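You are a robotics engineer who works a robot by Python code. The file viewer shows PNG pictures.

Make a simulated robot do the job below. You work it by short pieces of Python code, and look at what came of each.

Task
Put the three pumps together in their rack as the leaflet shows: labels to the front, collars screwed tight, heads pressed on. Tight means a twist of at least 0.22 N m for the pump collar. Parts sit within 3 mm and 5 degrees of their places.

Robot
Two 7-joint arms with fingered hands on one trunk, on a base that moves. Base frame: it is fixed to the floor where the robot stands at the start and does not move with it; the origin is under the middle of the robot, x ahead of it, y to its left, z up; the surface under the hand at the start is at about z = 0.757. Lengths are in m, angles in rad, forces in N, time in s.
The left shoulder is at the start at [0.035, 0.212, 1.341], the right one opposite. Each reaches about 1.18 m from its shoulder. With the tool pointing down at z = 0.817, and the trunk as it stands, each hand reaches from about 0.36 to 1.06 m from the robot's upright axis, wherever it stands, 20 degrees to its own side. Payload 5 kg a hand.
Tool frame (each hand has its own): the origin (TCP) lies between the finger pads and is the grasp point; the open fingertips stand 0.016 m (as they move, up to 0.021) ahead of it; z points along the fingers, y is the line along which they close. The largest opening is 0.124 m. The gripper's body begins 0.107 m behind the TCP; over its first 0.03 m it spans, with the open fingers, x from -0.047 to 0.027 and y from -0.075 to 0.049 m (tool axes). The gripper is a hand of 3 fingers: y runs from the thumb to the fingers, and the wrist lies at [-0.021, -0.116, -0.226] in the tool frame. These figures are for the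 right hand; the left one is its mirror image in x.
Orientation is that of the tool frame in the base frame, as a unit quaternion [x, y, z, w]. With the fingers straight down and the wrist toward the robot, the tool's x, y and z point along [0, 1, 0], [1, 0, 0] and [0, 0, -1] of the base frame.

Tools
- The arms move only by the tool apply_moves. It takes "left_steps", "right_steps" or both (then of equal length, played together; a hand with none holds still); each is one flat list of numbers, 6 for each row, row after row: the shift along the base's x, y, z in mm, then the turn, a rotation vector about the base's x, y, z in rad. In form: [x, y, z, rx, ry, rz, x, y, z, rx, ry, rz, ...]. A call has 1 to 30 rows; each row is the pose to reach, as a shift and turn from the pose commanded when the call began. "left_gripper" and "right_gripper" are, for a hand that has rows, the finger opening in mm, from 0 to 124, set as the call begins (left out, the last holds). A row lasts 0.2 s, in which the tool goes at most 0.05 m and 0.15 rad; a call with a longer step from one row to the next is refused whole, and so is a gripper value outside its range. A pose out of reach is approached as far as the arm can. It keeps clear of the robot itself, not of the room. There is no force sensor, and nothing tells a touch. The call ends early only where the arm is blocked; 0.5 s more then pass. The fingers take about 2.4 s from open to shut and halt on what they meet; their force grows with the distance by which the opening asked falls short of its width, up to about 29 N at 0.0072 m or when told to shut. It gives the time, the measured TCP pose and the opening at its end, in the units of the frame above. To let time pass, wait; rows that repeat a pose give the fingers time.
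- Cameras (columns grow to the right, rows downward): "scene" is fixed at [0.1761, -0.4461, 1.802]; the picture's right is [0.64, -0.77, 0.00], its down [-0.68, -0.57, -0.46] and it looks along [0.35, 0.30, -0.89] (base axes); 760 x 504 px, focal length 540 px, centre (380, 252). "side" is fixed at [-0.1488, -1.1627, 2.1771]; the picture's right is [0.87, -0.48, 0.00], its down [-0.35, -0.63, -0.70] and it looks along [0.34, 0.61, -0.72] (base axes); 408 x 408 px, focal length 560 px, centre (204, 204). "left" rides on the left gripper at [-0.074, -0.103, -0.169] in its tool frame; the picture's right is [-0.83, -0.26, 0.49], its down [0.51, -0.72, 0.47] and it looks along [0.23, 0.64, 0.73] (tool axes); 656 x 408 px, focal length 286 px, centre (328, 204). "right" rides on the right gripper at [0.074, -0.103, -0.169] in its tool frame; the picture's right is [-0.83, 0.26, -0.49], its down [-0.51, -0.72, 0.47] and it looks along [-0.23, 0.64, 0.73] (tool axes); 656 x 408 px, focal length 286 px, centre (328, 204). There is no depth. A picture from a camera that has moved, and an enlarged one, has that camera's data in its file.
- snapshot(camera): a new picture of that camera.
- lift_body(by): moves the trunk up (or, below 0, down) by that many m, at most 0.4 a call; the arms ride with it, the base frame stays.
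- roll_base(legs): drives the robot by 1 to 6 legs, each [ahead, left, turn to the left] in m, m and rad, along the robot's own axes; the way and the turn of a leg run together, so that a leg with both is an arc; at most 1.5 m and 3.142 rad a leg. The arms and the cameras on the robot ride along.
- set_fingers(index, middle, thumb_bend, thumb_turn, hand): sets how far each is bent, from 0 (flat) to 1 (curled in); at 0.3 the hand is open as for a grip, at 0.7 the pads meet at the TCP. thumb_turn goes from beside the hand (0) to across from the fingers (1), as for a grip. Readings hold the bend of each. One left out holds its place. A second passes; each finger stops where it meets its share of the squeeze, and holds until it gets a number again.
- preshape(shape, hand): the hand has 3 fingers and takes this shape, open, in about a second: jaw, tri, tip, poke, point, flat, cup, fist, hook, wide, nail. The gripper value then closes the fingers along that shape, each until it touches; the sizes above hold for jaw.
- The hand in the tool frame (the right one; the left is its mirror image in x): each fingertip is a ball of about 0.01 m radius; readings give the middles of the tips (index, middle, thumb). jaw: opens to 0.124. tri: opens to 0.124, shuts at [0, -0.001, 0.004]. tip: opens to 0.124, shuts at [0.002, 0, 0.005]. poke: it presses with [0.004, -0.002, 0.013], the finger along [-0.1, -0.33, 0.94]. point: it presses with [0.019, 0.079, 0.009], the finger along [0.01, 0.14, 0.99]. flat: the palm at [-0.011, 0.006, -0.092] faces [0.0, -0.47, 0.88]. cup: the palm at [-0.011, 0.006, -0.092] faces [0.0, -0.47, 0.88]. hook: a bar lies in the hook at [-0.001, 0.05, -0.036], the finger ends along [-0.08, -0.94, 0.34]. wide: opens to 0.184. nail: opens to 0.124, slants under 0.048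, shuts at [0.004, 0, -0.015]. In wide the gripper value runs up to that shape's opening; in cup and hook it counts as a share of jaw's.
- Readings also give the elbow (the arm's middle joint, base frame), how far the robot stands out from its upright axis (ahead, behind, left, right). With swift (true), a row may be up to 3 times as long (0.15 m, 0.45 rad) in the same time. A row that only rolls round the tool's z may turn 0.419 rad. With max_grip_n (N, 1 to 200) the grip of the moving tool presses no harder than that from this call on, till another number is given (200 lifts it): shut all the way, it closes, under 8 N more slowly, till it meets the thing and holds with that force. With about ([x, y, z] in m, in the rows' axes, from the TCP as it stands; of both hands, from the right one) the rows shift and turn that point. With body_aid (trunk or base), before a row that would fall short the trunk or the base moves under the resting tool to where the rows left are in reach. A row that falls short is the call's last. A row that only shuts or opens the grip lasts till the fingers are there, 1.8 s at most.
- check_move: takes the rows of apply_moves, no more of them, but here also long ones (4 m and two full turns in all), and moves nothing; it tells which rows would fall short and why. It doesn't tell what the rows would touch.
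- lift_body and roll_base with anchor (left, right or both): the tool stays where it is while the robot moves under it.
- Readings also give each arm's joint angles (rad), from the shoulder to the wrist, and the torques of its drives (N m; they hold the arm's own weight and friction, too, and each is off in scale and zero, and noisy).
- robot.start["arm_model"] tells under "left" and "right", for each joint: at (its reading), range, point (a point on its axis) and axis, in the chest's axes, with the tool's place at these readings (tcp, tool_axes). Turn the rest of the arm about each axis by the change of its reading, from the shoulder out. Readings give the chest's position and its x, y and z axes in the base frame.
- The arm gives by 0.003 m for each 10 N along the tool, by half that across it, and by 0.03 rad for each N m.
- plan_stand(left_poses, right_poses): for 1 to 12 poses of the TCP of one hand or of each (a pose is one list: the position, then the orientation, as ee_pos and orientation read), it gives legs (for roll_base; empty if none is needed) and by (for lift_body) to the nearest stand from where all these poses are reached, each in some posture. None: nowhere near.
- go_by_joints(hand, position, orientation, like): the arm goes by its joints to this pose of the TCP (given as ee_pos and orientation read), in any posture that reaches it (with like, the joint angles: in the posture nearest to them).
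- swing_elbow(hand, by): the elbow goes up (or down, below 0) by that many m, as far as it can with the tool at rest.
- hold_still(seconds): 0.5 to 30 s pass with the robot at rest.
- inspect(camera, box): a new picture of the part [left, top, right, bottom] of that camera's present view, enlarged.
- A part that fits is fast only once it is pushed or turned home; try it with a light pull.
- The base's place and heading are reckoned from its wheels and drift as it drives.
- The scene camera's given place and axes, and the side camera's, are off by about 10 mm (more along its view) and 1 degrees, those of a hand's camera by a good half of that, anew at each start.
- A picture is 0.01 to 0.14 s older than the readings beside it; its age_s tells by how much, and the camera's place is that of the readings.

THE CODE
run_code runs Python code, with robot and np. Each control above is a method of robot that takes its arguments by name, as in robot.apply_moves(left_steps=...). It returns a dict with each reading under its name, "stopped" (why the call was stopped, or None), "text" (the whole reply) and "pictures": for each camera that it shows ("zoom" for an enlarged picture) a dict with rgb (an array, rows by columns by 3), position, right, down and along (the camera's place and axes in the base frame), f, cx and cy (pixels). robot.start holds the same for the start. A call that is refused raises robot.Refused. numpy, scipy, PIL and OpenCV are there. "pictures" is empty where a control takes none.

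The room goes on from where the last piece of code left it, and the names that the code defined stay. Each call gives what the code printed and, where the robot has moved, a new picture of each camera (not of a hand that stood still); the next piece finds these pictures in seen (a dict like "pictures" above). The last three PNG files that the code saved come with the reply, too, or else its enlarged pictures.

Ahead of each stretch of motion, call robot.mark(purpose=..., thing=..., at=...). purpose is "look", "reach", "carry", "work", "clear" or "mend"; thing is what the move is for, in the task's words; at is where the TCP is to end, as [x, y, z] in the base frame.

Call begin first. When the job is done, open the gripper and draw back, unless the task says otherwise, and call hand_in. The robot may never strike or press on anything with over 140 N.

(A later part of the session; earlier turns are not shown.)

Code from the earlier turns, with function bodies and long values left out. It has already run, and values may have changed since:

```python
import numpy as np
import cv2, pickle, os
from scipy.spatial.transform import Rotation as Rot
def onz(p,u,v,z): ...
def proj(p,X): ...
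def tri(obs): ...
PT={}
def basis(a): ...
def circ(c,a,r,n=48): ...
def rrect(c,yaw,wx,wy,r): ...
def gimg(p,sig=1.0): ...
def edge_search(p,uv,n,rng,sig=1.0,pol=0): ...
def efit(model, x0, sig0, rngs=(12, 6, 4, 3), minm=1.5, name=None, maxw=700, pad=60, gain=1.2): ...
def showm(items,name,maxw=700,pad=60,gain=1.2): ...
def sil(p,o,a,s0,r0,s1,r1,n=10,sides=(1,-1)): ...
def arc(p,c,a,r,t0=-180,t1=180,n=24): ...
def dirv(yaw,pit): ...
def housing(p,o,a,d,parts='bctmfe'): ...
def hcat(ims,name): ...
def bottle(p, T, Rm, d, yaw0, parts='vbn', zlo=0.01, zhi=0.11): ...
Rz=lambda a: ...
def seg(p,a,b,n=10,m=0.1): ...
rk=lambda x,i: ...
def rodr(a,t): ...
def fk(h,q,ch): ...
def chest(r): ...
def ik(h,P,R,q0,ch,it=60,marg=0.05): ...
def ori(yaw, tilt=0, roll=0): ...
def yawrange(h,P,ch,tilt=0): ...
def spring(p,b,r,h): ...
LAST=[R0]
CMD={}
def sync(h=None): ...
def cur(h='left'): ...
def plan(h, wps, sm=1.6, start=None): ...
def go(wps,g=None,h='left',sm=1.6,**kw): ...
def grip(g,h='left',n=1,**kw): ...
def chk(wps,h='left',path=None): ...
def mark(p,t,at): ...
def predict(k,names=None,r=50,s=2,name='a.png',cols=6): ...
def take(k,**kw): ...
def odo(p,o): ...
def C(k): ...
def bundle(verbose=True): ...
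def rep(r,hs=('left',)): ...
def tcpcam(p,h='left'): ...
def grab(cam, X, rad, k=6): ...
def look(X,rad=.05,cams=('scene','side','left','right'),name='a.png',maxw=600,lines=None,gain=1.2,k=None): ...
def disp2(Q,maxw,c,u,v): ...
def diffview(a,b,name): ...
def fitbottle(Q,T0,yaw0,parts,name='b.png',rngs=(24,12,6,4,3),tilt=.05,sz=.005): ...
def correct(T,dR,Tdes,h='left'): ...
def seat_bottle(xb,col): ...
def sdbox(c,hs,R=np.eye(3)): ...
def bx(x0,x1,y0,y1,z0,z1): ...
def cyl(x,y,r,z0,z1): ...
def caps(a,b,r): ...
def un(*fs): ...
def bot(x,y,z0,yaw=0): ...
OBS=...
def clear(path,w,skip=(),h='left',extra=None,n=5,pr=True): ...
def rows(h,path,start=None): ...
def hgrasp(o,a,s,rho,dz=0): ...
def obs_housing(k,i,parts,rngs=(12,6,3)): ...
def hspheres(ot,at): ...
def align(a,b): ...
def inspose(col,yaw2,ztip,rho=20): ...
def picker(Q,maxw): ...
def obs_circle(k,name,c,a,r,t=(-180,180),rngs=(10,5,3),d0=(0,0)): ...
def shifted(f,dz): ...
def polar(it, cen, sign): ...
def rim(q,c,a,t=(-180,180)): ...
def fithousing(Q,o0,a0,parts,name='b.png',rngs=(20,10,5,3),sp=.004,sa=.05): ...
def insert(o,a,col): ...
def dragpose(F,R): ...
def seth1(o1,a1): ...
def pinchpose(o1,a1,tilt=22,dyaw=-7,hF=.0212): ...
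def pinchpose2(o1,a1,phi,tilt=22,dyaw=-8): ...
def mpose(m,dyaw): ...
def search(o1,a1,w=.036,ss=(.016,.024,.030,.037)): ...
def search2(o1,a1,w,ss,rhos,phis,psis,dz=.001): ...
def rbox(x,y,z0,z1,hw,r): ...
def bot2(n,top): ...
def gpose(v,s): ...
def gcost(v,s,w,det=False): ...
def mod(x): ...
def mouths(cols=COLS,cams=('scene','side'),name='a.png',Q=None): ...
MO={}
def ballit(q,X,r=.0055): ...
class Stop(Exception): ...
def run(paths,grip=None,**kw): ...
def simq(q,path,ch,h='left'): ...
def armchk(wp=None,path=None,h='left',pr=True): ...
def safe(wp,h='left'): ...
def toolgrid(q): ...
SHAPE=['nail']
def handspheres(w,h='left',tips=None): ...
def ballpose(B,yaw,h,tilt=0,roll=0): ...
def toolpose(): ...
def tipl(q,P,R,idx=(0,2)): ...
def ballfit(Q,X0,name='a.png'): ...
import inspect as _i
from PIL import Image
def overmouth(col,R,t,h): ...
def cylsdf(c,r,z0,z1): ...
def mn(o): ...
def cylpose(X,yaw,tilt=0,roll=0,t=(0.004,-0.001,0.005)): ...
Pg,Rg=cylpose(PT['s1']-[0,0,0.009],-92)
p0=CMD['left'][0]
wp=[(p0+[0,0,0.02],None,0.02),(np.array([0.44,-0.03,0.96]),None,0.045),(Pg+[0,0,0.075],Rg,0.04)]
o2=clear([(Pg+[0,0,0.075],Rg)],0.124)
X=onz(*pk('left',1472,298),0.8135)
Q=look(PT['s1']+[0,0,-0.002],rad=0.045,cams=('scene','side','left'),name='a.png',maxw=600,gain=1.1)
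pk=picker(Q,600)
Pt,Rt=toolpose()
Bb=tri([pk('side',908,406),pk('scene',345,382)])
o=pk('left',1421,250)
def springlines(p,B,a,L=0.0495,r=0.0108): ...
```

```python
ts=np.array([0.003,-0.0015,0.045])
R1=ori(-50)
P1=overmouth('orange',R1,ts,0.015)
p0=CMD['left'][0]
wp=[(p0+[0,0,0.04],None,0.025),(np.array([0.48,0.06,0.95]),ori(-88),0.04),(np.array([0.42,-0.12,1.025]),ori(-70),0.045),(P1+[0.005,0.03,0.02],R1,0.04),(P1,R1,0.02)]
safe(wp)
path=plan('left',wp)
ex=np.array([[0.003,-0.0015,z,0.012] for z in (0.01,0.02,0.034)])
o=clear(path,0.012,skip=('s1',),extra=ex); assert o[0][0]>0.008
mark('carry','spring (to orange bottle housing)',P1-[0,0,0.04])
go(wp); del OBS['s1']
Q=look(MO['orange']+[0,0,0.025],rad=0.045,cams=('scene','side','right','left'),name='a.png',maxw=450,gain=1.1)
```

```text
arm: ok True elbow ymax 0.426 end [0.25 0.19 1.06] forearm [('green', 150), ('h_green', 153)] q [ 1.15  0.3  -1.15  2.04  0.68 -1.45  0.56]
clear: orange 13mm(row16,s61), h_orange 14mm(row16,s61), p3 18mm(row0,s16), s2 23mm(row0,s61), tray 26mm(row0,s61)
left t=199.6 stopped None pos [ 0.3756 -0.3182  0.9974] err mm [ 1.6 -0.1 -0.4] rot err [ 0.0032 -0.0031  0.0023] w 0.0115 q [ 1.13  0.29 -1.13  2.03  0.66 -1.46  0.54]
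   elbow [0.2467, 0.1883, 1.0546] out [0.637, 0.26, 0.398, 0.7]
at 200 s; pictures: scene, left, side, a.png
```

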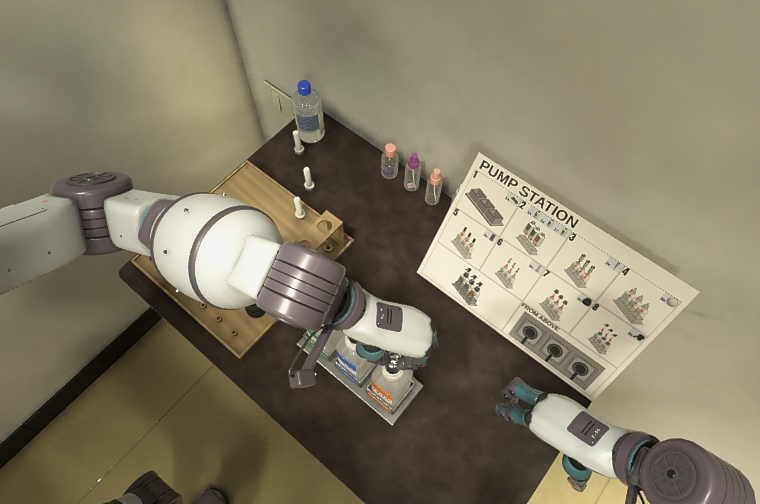

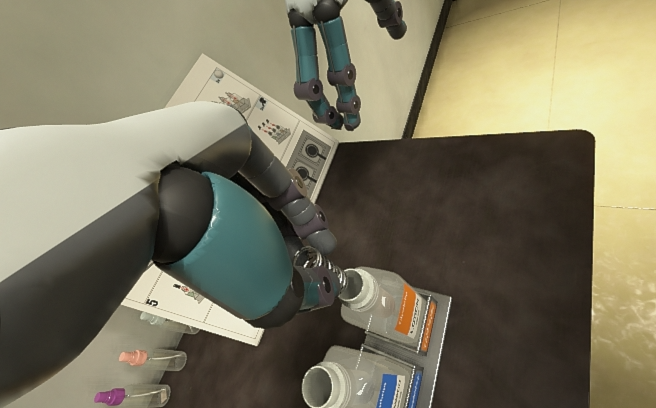

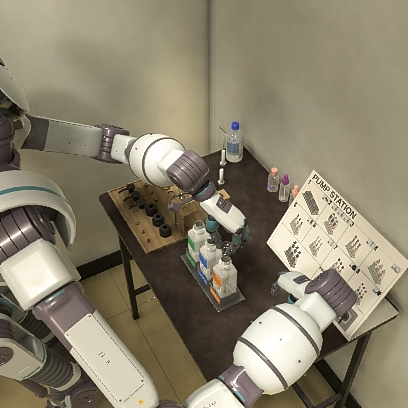

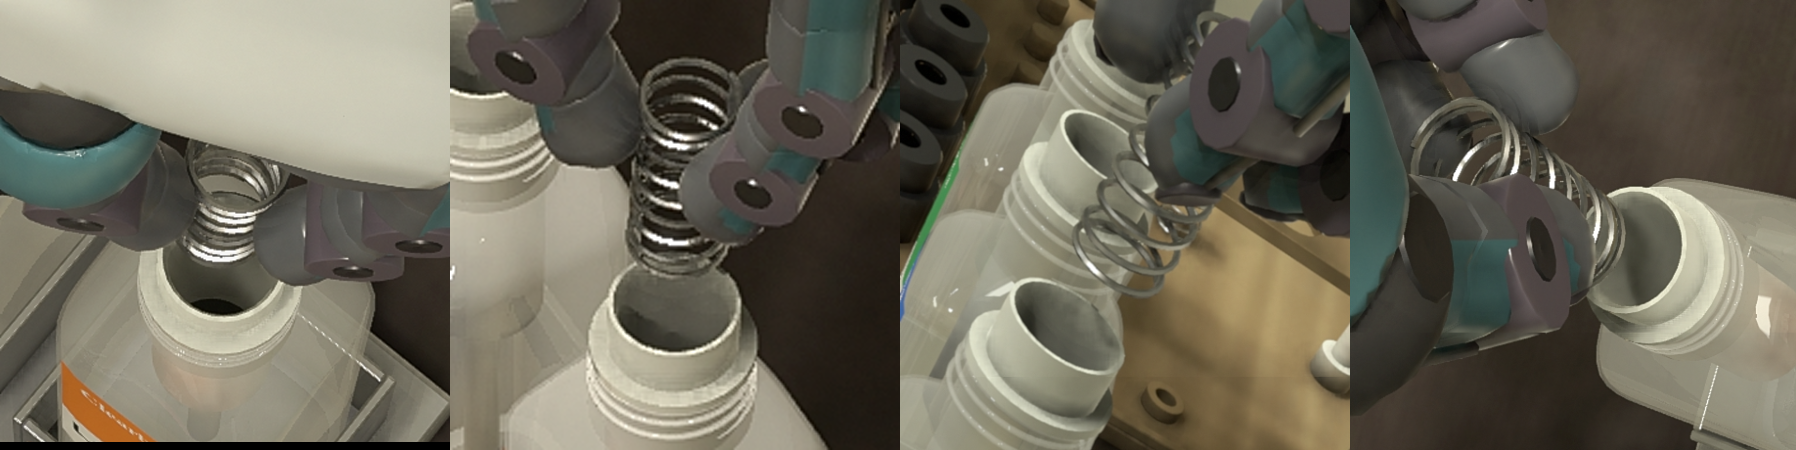

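```python
pk=picker(Q,450)
Tp=tri([pk('side',689,97),pk('left',1465,148)]); Bb=tri([pk('side',675,238),pk('right',1119,257),pk('scene',220,221)])
Mo=tri([pk('side',675,307),pk('right',1063,327)])
print(Tp,Bb,Mo); a=Tp[0]-Bb[0]; L=np.linalg.norm(a); a/=L; print(a,L)
def show(Q,curves,name='a.png',maxw=600,gain=1.1):
    ims=[]
    for c,p in Q.items():
        h,w=p['rgb'].shape[:2]; s=maxw/max(h,w)
        im=cv2.resize(np.clip(p['rgb']*gain,0,255).astype(np.uint8),(int(w*s),int(h*s)),interpolation=cv2.INTER_CUBIC)
        for k,cv in enumerate(curves):
            cv=cv[0] if isinstance(cv,tuple) else cv
            uv=np.array([proj(p,x) for x in cv])[:,:2]
            for u,v in uv: cv2.circle(im,(int(round((u)*s)),int(round((v)*s))),1,[(255,0,0),(0,255,0),(0,120,255),(255,255,0)][k%4],-1)
        ims.append(im)
    H=max(i.shape[0] for i in ims)
    Image.fromarray(np.hstack([np.pad(i,((0,H-i.shape[0]),(0,0),(0,0))) for i in ims])).save(name)
import cv2
print(type(circ(Bb[0],a,0.0108)), np.shape(circ(Bb[0],a,0.0108)))
show(Q,[circ(Bb[0],a,0.0108),circ(Tp[0],a,0.0108),circ(MO['orange'],np.array([0,0,1.]),0.0138)],maxw=470)
```

```text
(array([ 0.3759, -0.317 ,  1.0045]), [np.float64(0.0003144601664316611), np.float64(0.00031446016643178304)]) (array([ 0.377 , -0.3127,  0.9556]), [np.float64(0.0005656761047250057), np.float64(0.0009295577772243162), np.float64(0.0004058869445575683)]) (array([ 0.3747, -0.3162,  0.9379]), [np.float64(1.0477680332442344e-05), np.float64(1.0477680332496051e-05)])
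[-0.0215 -0.087   0.996 ] 0.04917355807106856
<class 'numpy.ndarray'> (48, 3)
at 200 s; pictures: a.png
```

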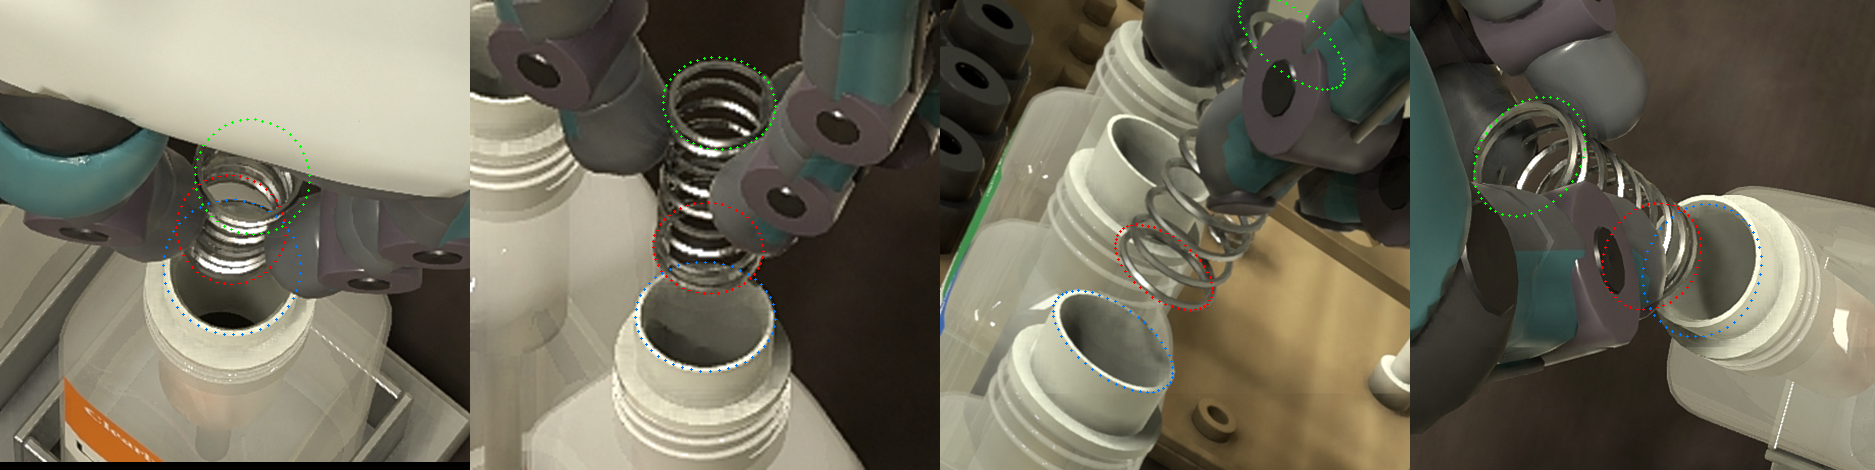

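```python
UP=np.array([0,0,1.])
dR=align(a,UP)
tgt=(MO['orange']+Mo[0])/2
Pn,Rn=correct(Bb[0],dR,tgt+[0,0,0.005])
print(Pn,CMD['left'][0],Rot.from_matrix(Rn@CMD['left'][1].T).as_rotvec())
assert np.linalg.norm(Pn-CMD['left'][0])<0.02
go([(Pn,Rn,0.007,0.05),(Pn-[0,0,0.008],Rn,0.005),(Pn-[0,0,0.025],Rn,0.008)],sm=0.8)
Q=look(MO['orange']+[0,0,0.012],rad=0.045,cams=('scene','side','right','left'),name='a.png',maxw=450,gain=1.1)
```

```text
[ 0.3729 -0.3173  0.9855] [ 0.374  -0.3181  0.9978] [-0.0871  0.0216  0.    ]
left t=201.4 stopped None pos [ 0.3731 -0.3176  0.9607] err mm [ 0.2 -0.3  0.2] rot err [ 0.0067  0.0002 -0.0015] w 0.0115 q [ 1.06  0.33 -1.12  2.02  0.65 -1.32  0.52]
   elbow [0.2195, 0.2069, 1.0316] out [0.637, 0.26, 0.419, 0.7]
at 201 s; pictures: scene, left, side, a.png
```

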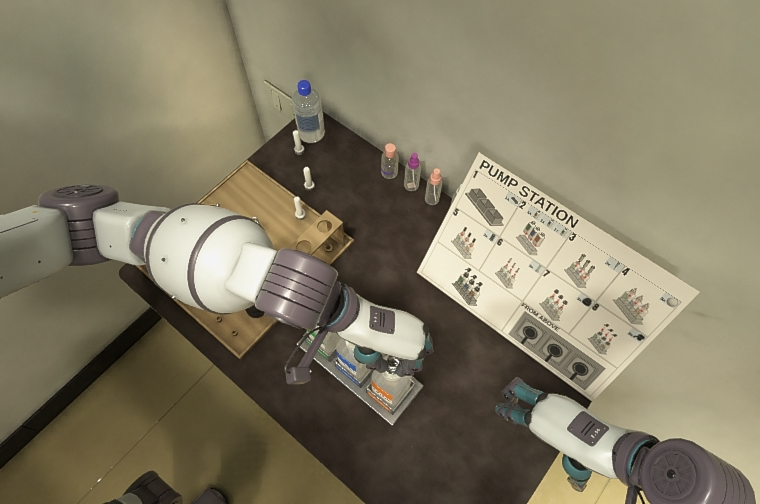

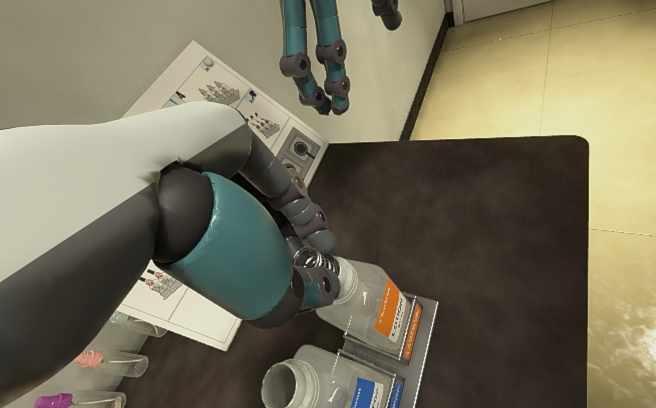

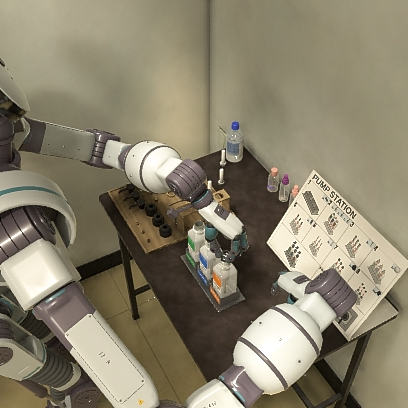

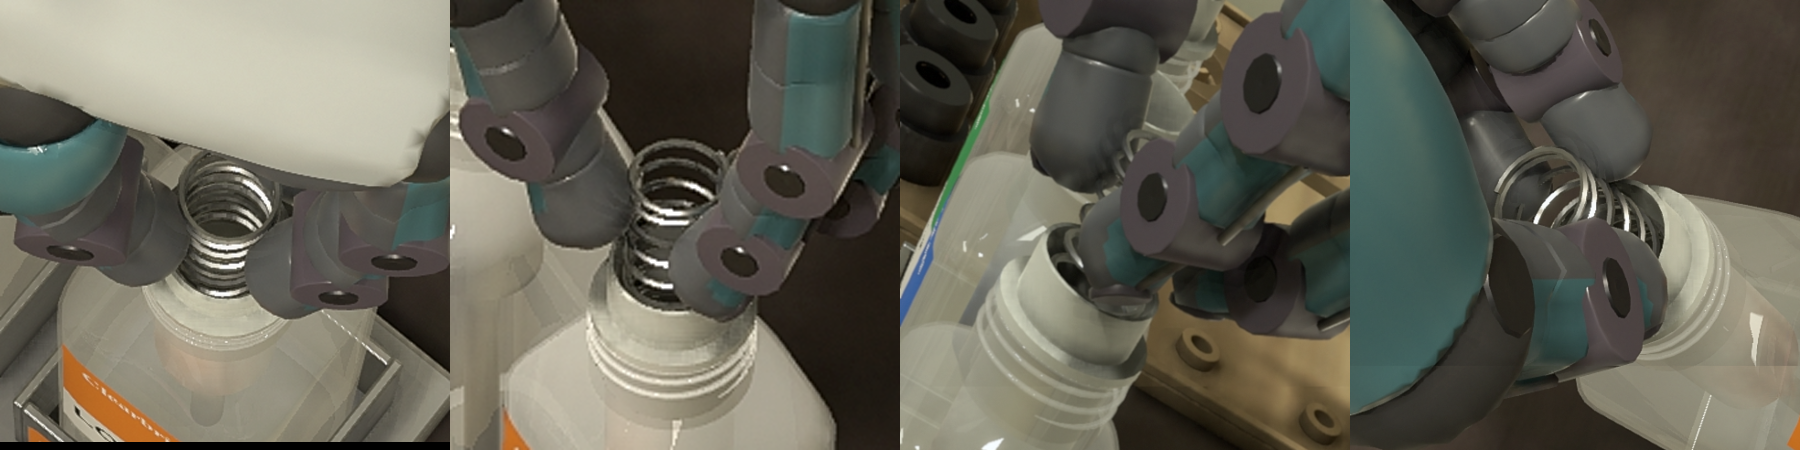

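```python
mark('clear','spring',CMD['left'][0]+[0,0,0.03])
grip(42)
Pg,Rg=cylpose(PT['s2']-[0,0,0.009],-5)
p0=CMD['left'][0]
wp=[(p0+[0,0,0.03],None,0.025),(np.array([0.41,-0.12,0.995]),ori(-30),0.048),(Pg+[0,-0.03,0.11],Rg,0.045),(Pg+[0,0,0.055],Rg,0.035),(Pg+[0,0,0.03],Rg,0.02)]
safe(wp); o=clear(plan('left',wp),0.042); assert o[0][0]>0.004
clear([(Pg,Rg)],0.042,skip=('s2',))
mark('reach','spring',Pg)
go(wp)
Q=look(PT['s2'],rad=0.045,cams=('scene','side','left'),name='a.png',maxw=600,gain=1.1)
Q2=look(MO['orange']+[0,0,-0.01],rad=0.035,cams=('scene','side'),name='b.png',maxw=500,gain=1.5)
```

```text
left t=203.0 stopped None pos [ 0.3732 -0.3176  0.9609] err mm [ 0.3 -0.3  0.4] rot err [ 0.0067  0.0002 -0.0015] w 0.0421 q [ 1.06  0.33 -1.12  2.02  0.65 -1.32  0.52]
   elbow [0.2195, 0.2069, 1.0316] out [0.637, 0.26, 0.419, 0.7]
arm: ok True elbow ymax 0.462 end [0.03 0.46 1.09] forearm [('green', 129), ('h_green', 132)] q [ 0.72  0.96 -0.84  2.03  0.48 -1.12  0.87]
Traceback (most recent call last):
  File "code132", line 7, in <module>
    safe(wp); o=clear(plan('left',wp),0.042); assert o[0][0]>0.004
    ~~~~^^^^
  File "code89", line 14, in safe
    if not ok: raise Stop('arm too near the room')
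               ^^^^^^^^^^^^^^^^^^^^^^^^^^^^^^^^^^^
Stop: arm too near the room
at 203 s; pictures: scene, left, side
```

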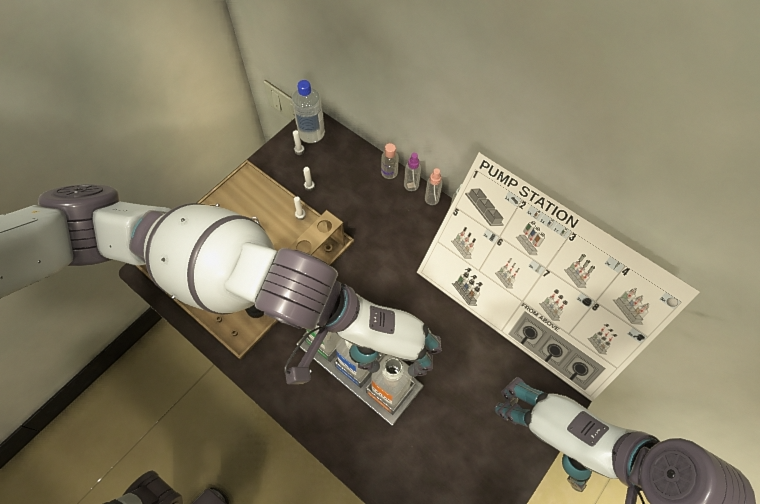

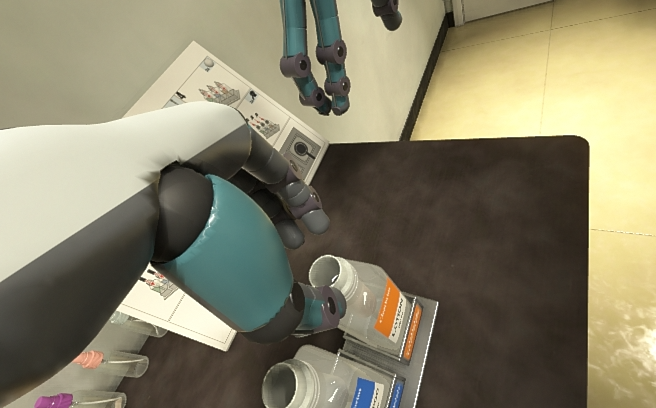

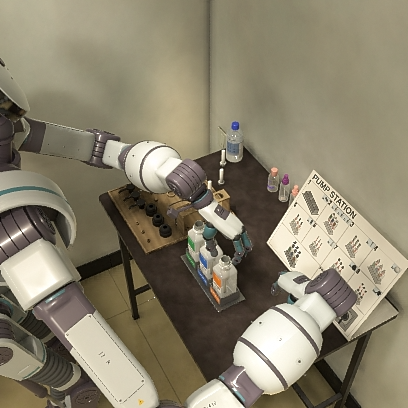

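```python
am=robot.start['arm_model']['left']
for j in (am['joints'] if 'joints' in am else am):
    print(j if not isinstance(j,dict) else j['range'])
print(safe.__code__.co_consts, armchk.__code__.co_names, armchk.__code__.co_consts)
for yaw in (10,20,30):
    Pg,Rg=cylpose(PT['s2']-[0,0,0.009],yaw)
    wp=[(p0+[0,0,0.03],None,0.025),(np.array([0.43,-0.12,0.985]),ori(-15),0.048),(Pg+[0,-0.03,0.10],Rg,0.045),(Pg+[0,0,0.055],Rg,0.035),(Pg+[0,0,0.0],Rg,0.02)]
    armchk(wp); clear([(Pg,Rg)],0.042,skip=('s2',))
```

```text
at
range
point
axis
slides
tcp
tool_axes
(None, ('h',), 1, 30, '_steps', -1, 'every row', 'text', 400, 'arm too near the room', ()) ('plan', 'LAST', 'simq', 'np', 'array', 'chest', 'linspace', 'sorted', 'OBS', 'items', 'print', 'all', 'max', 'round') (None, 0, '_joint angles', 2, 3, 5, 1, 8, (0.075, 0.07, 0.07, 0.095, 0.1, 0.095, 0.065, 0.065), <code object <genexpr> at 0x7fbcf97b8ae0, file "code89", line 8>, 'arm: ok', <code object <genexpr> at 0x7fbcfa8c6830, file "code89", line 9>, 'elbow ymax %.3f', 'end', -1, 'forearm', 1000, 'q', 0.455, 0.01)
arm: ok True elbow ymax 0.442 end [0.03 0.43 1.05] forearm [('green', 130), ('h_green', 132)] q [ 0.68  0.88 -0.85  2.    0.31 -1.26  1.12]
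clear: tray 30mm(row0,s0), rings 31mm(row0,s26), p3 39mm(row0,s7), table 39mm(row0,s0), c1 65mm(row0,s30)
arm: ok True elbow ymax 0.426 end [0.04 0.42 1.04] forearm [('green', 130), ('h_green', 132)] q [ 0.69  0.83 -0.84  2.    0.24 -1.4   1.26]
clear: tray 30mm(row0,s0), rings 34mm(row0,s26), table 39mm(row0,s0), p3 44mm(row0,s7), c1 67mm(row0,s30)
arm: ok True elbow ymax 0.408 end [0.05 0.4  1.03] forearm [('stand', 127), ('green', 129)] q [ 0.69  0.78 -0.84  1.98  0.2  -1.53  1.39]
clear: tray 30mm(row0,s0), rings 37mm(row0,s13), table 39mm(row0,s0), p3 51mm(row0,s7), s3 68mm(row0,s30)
at 203 s; pictures: none, as the robot has not moved
```

```python
print(np.array(am['range']))
Pg,Rg=cylpose(PT['s2']-[0,0,0.009],15)
wp=[(p0+[0,0,0.03],None,0.025),(np.array([0.43,-0.12,0.985]),ori(-15),0.048),(Pg+[0,-0.03,0.10],Rg,0.045),(Pg+[0,0,0.055],Rg,0.035),(Pg+[0,0,0.03],Rg,0.02)]
safe(wp); o=clear(plan('left',wp),0.042); assert o[0][0]>0.004
mark('reach','spring',Pg)
go(wp)
Q=look(PT['s2'],rad=0.045,cams=('scene','side','left'),name='a.png',maxw=600,gain=1.1)
Q2=look(MO['orange']+[0,0,-0.01],rad=0.035,cams=('scene','side'),name='b.png',maxw=500,gain=1.5)
```

```text
[[-1.1519  2.9671]
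 [-0.4014  2.5656]
 [-2.5656  2.5656]
 [ 0.0349  2.5133]
 [-2.8623  2.8623]
 [-2.0071  2.0071]
 [-3.002   3.002 ]]
arm: ok True elbow ymax 0.434 end [0.04 0.43 1.06] forearm [('green', 129), ('h_green', 132)] q [ 0.71  0.87 -0.83  2.04  0.31 -1.38  1.18]
clear: orange 17mm(row0,s26), s2 19mm(row15,s26), h_orange 20mm(row0,s26), green 33mm(row5,s26), h_green 35mm(row5,s26)
left t=206.8 stopped None pos [0.4601 0.1175 0.8397] err mm [ 1.1 -0.5  0.2] rot err [0.004 0.002 0.002] w 0.0421 q [ 0.71  0.87 -0.83  2.04  0.31 -1.38  1.18]
   elbow [0.0399, 0.4334, 1.0534] out [0.692, 0.26, 0.655, 0.7]
at 207 s; pictures: scene, left, side, a.png, b.png
```

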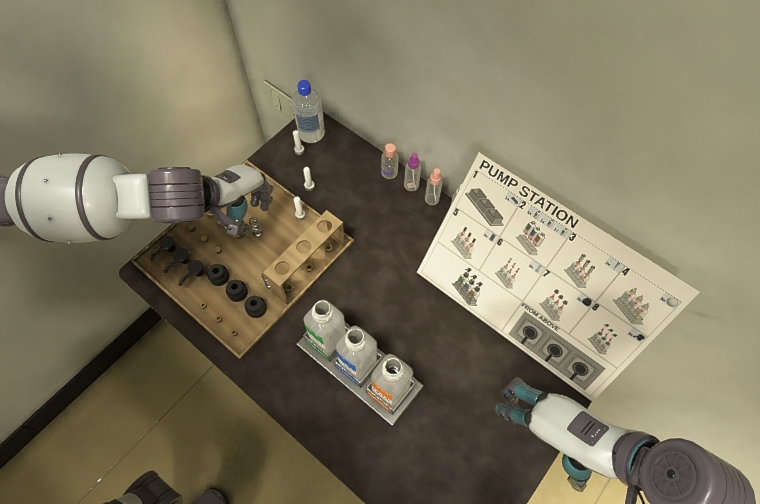

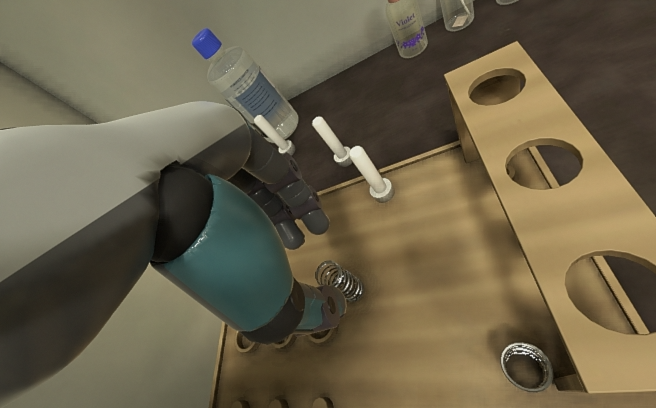

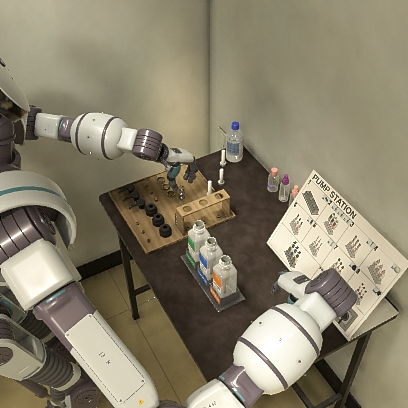

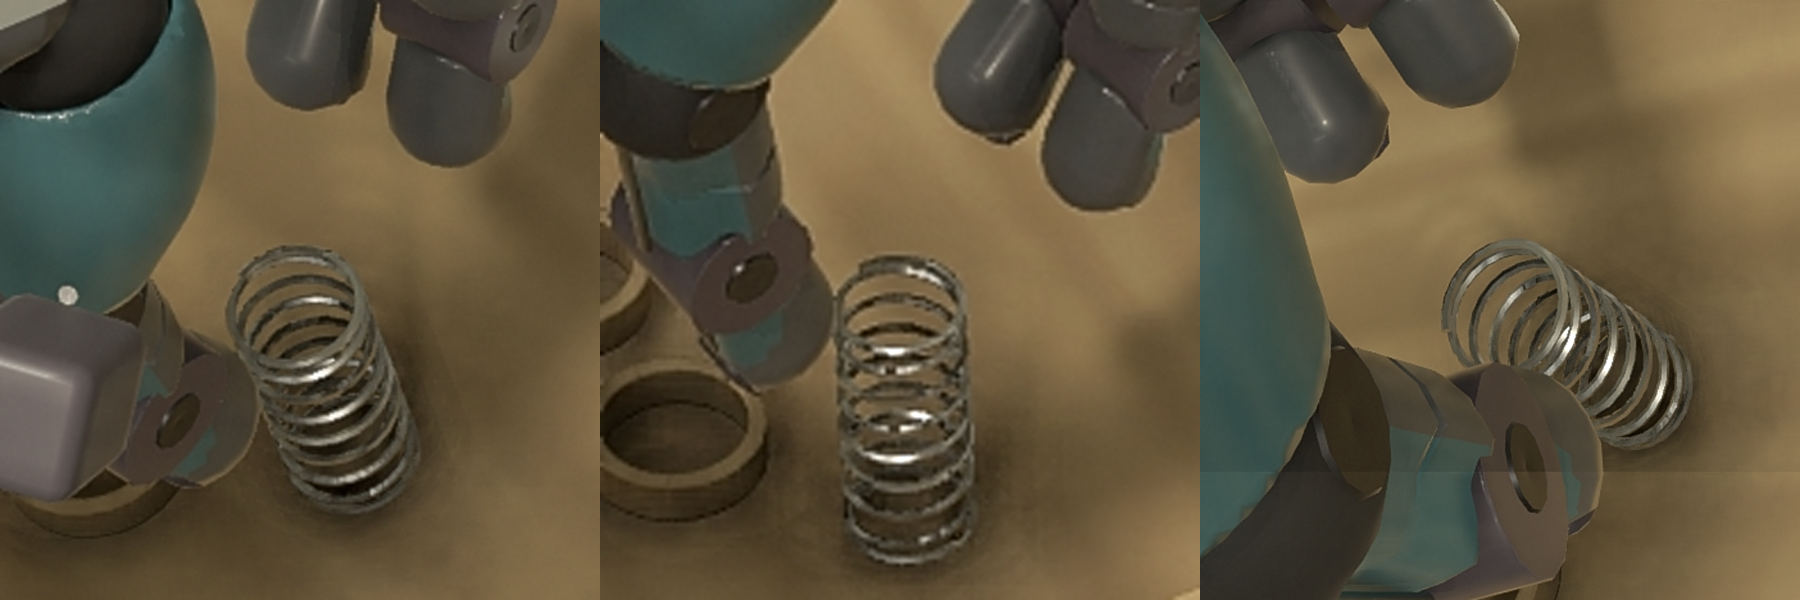

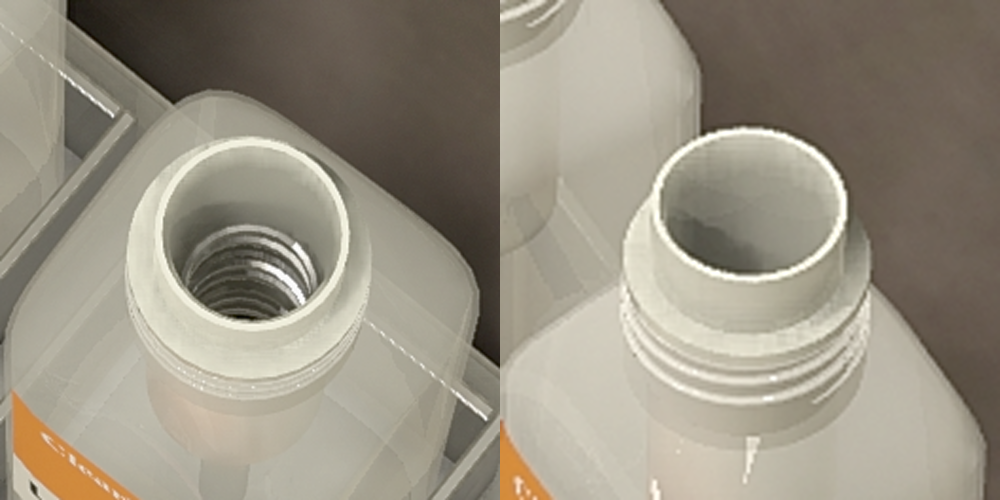

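```python
pk=picker(Q,600)
print('s2',tri([pk('scene',296,314),pk('side',901,314),pk('left',1510,308)]))
Q3=look(PT['s3']-[0,0,0.0],rad=0.03,cams=('left',),name='a.png',maxw=600,gain=1.2)
Qp1=look(PT['p1']-[0,0,0.03],rad=0.05,cams=('scene','side','left'),name='b.png',maxw=500,gain=1.0)
Qp2=look(PT['p2']-[0,0,0.03],rad=0.05,cams=('scene','side','left'),name='c.png',maxw=500,gain=1.0)
```

```text
s2 (array([0.4563, 0.121 , 0.8117]), [np.float64(0.0002216367542120769), np.float64(0.00023910349647841053), np.float64(8.747505416414843e-05)])
at 207 s; pictures: a.png, b.png, c.png
```

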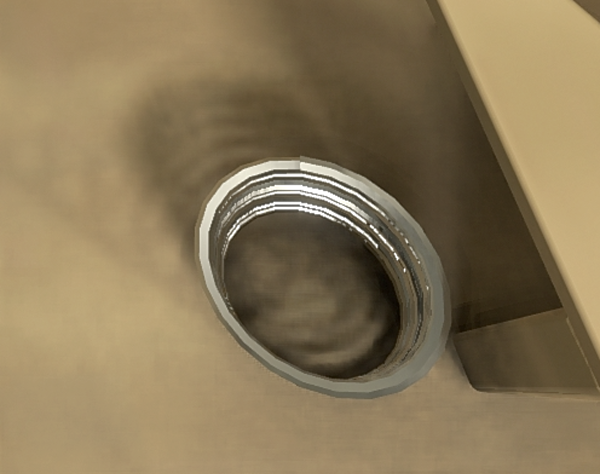

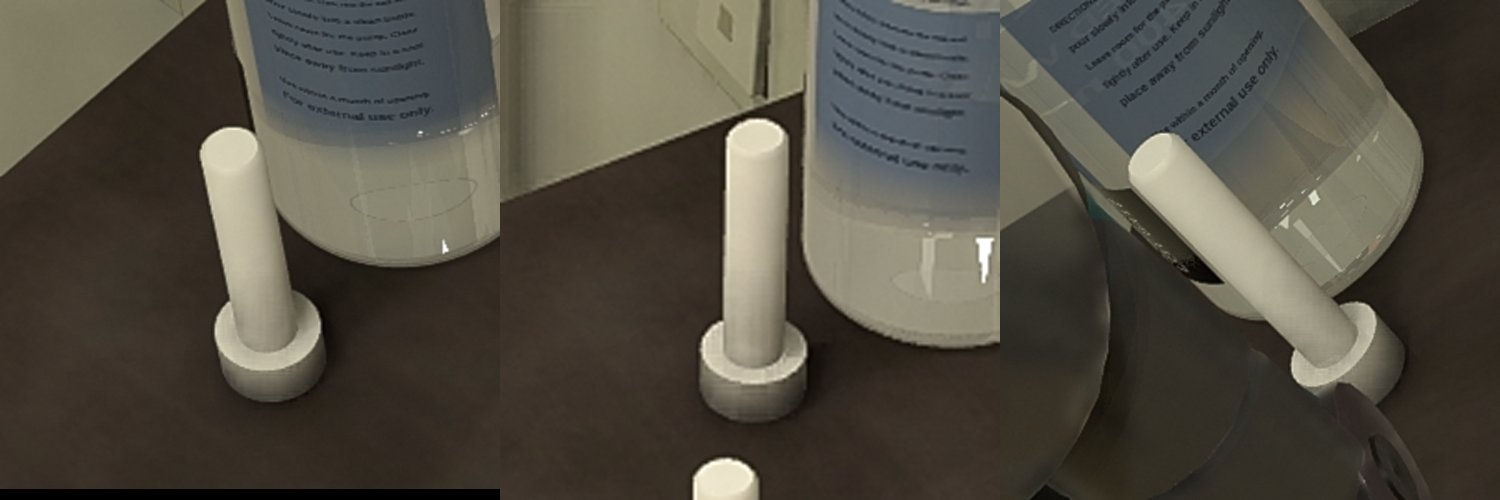

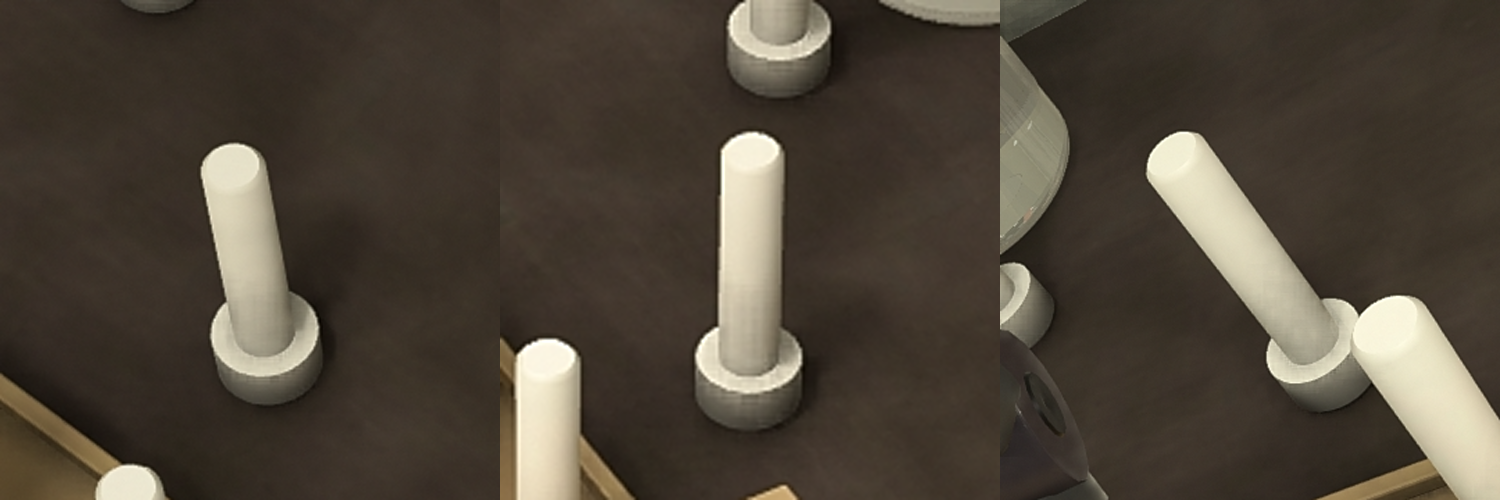

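```python
p=picker(Q3,600); print('s3',onz(*p('left',321,277),0.8125))
print('stand post corner',onz(*p('left',453,334),0.764),onz(*p('left',472,388),0.764))
p=picker(Qp1,500); t=tri([p('scene',232,148),p('side',757,136),p('left',1151,155)]); print('p1',t); PT['p1']=t[0]
print(' flange top',tri([p('scene',268,329),p('side',754,349),p('left',1333,346)]))
p=picker(Qp2,500); t=tri([p('scene',233,166),p('side',752,150),p('left',1173,153)]); print('p2',t); PT['p2']=t[0]
print(' flange top',tri([p('scene',265,332),p('side',749,356),p('left',1312,340)]))
PT['s2']=np.array([0.4564,0.1212,0.813])
Pg,Rg=cylpose(PT['s2']-[0,0,0.009],15,t=(0.003,-0.001,0.005))
go([(Pg,Rg,0.012)])
grip(0,max_grip_n=8)
print(LAST[0]['left_fingertips'])
assert LAST[0]['left_gripper_width']>0.007
ts=np.array([0.003,-0.0015,0.044])
R1=ori(-45)
P1=overmouth('blue',R1,ts,0.015)
p0=CMD['left'][0]
wp=[(p0+[0,0,0.012],None,0.012),(p0+[0,0,0.05],None,0.03),(np.array([0.45,0.07,0.95]),ori(5),0.04),(np.array([0.41,-0.10,1.02]),ori(-25),0.045),(P1+[0.005,0.03,0.02],R1,0.04),(P1,R1,0.02)]
safe(wp)
o=clear(plan('left',wp),0.012,skip=('s2',),extra=ex); assert o[0][0]>0.006
mark('carry','spring (to blue bottle housing)',P1-[0,0,0.036])
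go(wp); del OBS['s2']
Q=look(MO['blue']+[0,0,0.028],rad=0.047,cams=('scene','side','right','left'),name='a.png',maxw=450,gain=1.1)
```

```text
s3 [0.386  0.0124 0.8125]
stand post corner [ 0.3813 -0.0008  0.764 ] [ 0.3758 -0.0006  0.764 ]
p1 (array([0.6778, 0.2081, 0.8263]), [np.float64(0.00033003106907770775), np.float64(0.0002620676512103234), np.float64(0.00013487703731357895)])
 flange top (array([0.6782, 0.2087, 0.7666]), [np.float64(0.00040560865226777035), np.float64(0.0003569793784657565), np.float64(0.00021343226386596746)])
p2 (array([0.6183, 0.1196, 0.8269]), [np.float64(0.0001500617932107503), np.float64(0.0002540470505271087), np.float64(0.00014868953169494548)])
 flange top (array([0.6185, 0.1198, 0.7679]), [np.float64(0.00023049517906138776), np.float64(0.00023428988761532086), np.float64(0.00012193255925911052)])
left t=208.2 stopped None pos [0.4582 0.1189 0.8096] err mm [0.1 0.3 0.6] rot err [0.004  0.002  0.0048] w 0.0421 q [ 0.69  0.86 -0.85  2.    0.27 -1.33  1.2 ]
   elbow [0.034, 0.4265, 1.0458] out [0.691, 0.26, 0.651, 0.7]
left t=209.9 stopped None pos [0.4582 0.1189 0.8094] err mm [0.1 0.3 0.4] rot err [0.004  0.002  0.0048] w 0.0126 q [ 0.69  0.86 -0.85  2.    0.27 -1.33  1.2 ]
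   elbow [0.034, 0.4265, 1.0458] out [0.679, 0.26, 0.651, 0.7]
[[-0.0082, 0.0106, 0.0037], [0.0159, 0.0138, 0.0053], [0.0008, -0.0198, 0.0029]]
arm: ok True elbow ymax 0.437 end [0.22 0.26 1.05] forearm [('stand', 146), ('hd2', 157)] q [ 1.09  0.44 -1.07  2.16  0.67 -1.47  0.58]
clear: tray 2mm(row0,s61), table 11mm(row0,s61), blue 12mm(row15,s61), h_blue 13mm(row15,s61), rings 15mm(row0,s61)
Traceback (most recent call last):
  File "code136", line 20, in <module>
    o=clear(plan('left',wp),0.012,skip=('s2',),extra=ex); assert o[0][0]>0.006
                                                                 ^^^^^^^^^^^^^
AssertionError
at 210 s; pictures: scene, left, side
```

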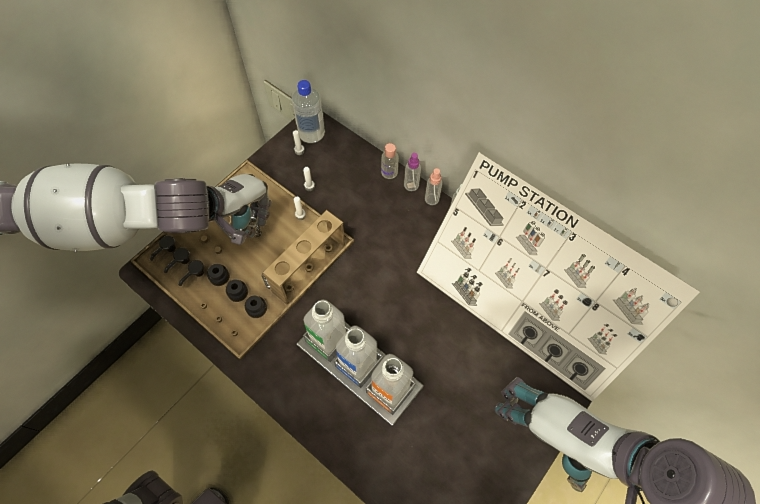

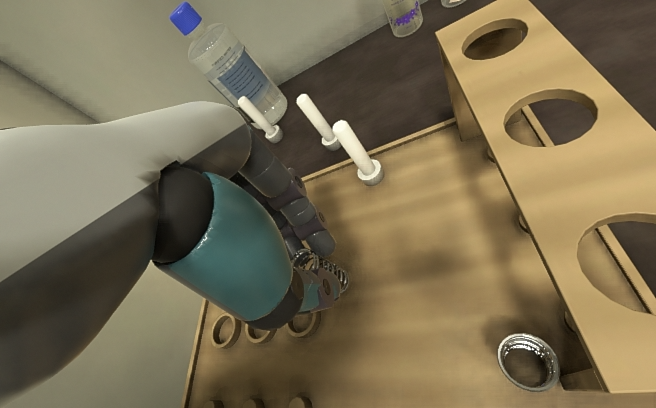

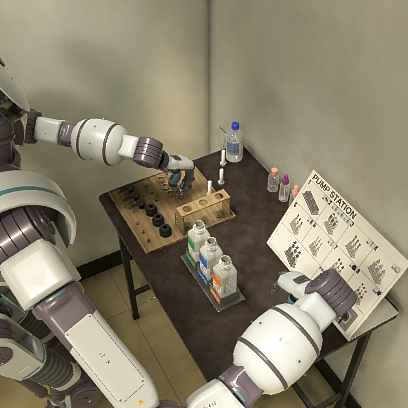

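```python
Q3=look(PT['s3']-[0,0,0.0],rad=0.03,cams=('left',),name='b.png',maxw=600,gain=1.2)
mark('carry','spring (to blue bottle housing)',P1-[0,0,0.036])
go(wp); del OBS['s2']
Q=look(MO['blue']+[0,0,0.028],rad=0.047,cams=('scene','side','right','left'),name='a.png',maxw=450,gain=1.1)
```

```text
left t=213.5 stopped None pos [ 0.3737 -0.2399  0.9958] err mm [ 1.1 -1.  -1.2] rot err [-0.0026  0.0011 -0.0014] w 0.0126 q [ 1.09  0.44 -1.07  2.15  0.68 -1.47  0.57]
   elbow [0.2152, 0.2579, 1.0505] out [0.638, 0.26, 0.473, 0.7]
at 214 s; pictures: scene, left, side, b.png, a.png
```

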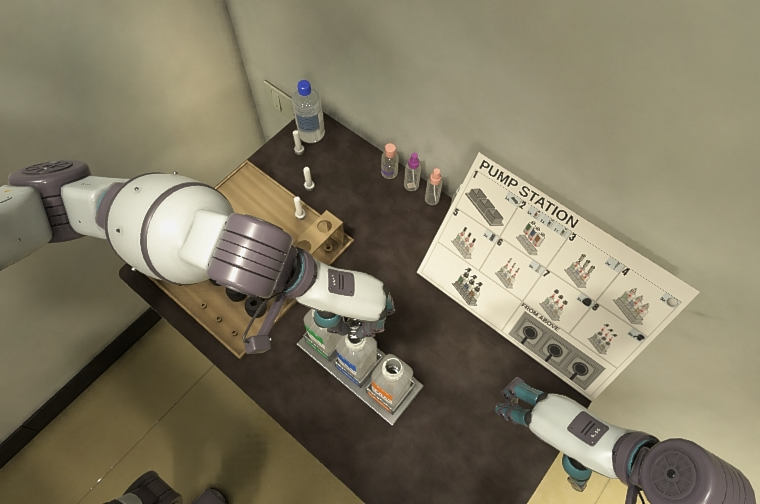

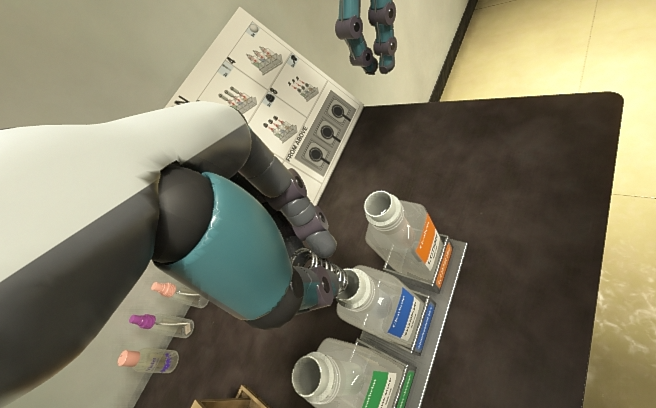

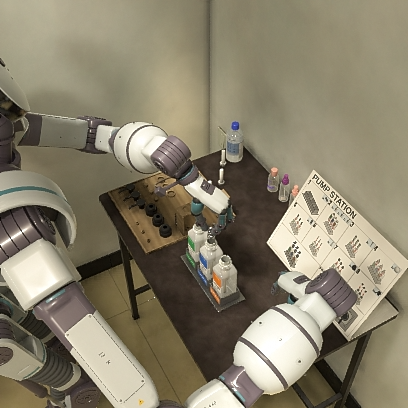

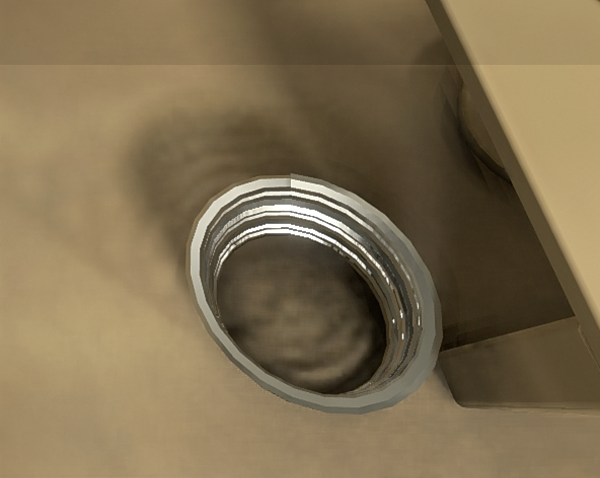

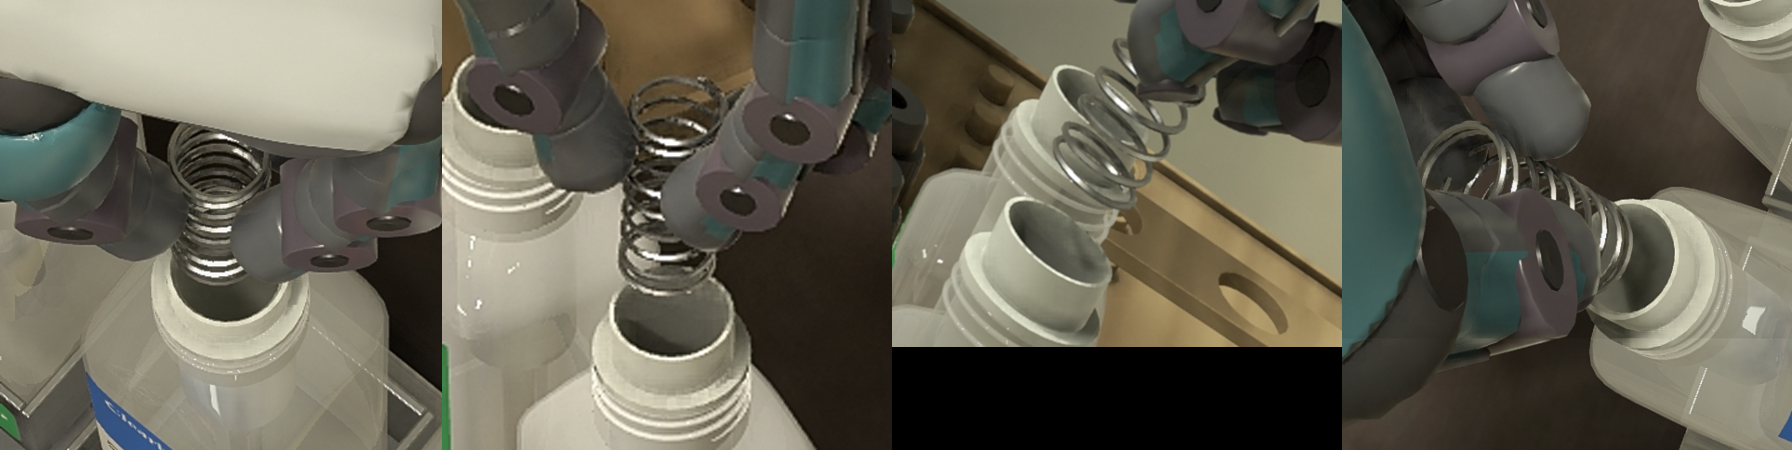

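```python
p=picker(Q3,600); print('s3',onz(*p('left',313,293),0.8125))
pk=picker(Q,450)
Tp=tri([pk('side',680,113),pk('left',1468,168),pk('scene',219,160)]); Bb=tri([pk('side',666,258),pk('right',1095,169),pk('scene',217,240)])
Mo=tri([pk('side',672,317),pk('right',1056,242)])
print(Tp,Bb,Mo,MO['blue']); a=Tp[0]-Bb[0]; L=np.linalg.norm(a); a/=L; print(a,L)
show(Q,[circ(Bb[0],a,0.0101),circ(Tp[0],a,0.0101),circ(MO['blue'],UP,0.0138)],maxw=470,name='b.png')
def insert(Bb,a,tgt,depth,h0=0.005,maxshift=0.025):
    dR=align(a,UP)
    Pn,Rn=correct(Bb,dR,tgt+[0,0,h0])
    print(Pn,CMD['left'][0],Rot.from_matrix(Rn@CMD['left'][1].T).as_rotvec())
    assert np.linalg.norm(Pn-CMD['left'][0])<maxshift
    go([(Pn,Rn,0.007,0.05),(Pn-[0,0,h0+0.003],Rn,0.005),(Pn-[0,0,h0+depth],Rn,0.008)],sm=0.8)
assert max(Tp[1]+Bb[1])<0.0012 and 0.046<L<0.052
insert(Bb[0],a,(MO['blue']+Mo[0])/2,0.020)
Q=look(MO['blue']+[0,0,0.012],rad=0.045,cams=('scene','side','right','left'),name='a.png',maxw=450,gain=1.1)
```

```text
s3 [0.3847 0.0136 0.8125]
(array([ 0.3763, -0.2353,  1.0014]), [np.float64(0.0005765294314500117), np.float64(0.000716844133397786), np.float64(0.0005024122879255924)]) (array([ 0.3741, -0.2341,  0.9548]), [np.float64(0.00012239578768099847), np.float64(0.00039880948689818916), np.float64(0.0003869596420967139)]) (array([ 0.3741, -0.2367,  0.9381]), [np.float64(0.00020530226563079693), np.float64(0.00020530226563111344)]) [ 0.3736 -0.2358  0.938 ]
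[ 0.0476 -0.0246  0.9986] 0.04667567795114162
[ 0.3704 -0.24    0.9853] [ 0.3726 -0.2389  0.997 ] [-0.0246 -0.0477  0.    ]
left t=215.3 stopped None pos [ 0.3727 -0.2396  0.9598] err mm [ 2.3  0.4 -0.5] rot err [ 0.0052  0.0006 -0.0012] w 0.0129 q [ 1.02  0.46 -1.1   2.15  0.57 -1.38  0.56]
   elbow [0.1921, 0.2665, 1.0307] out [0.638, 0.26, 0.482, 0.7]
at 215 s; pictures: scene, left, side, b.png, a.png
```

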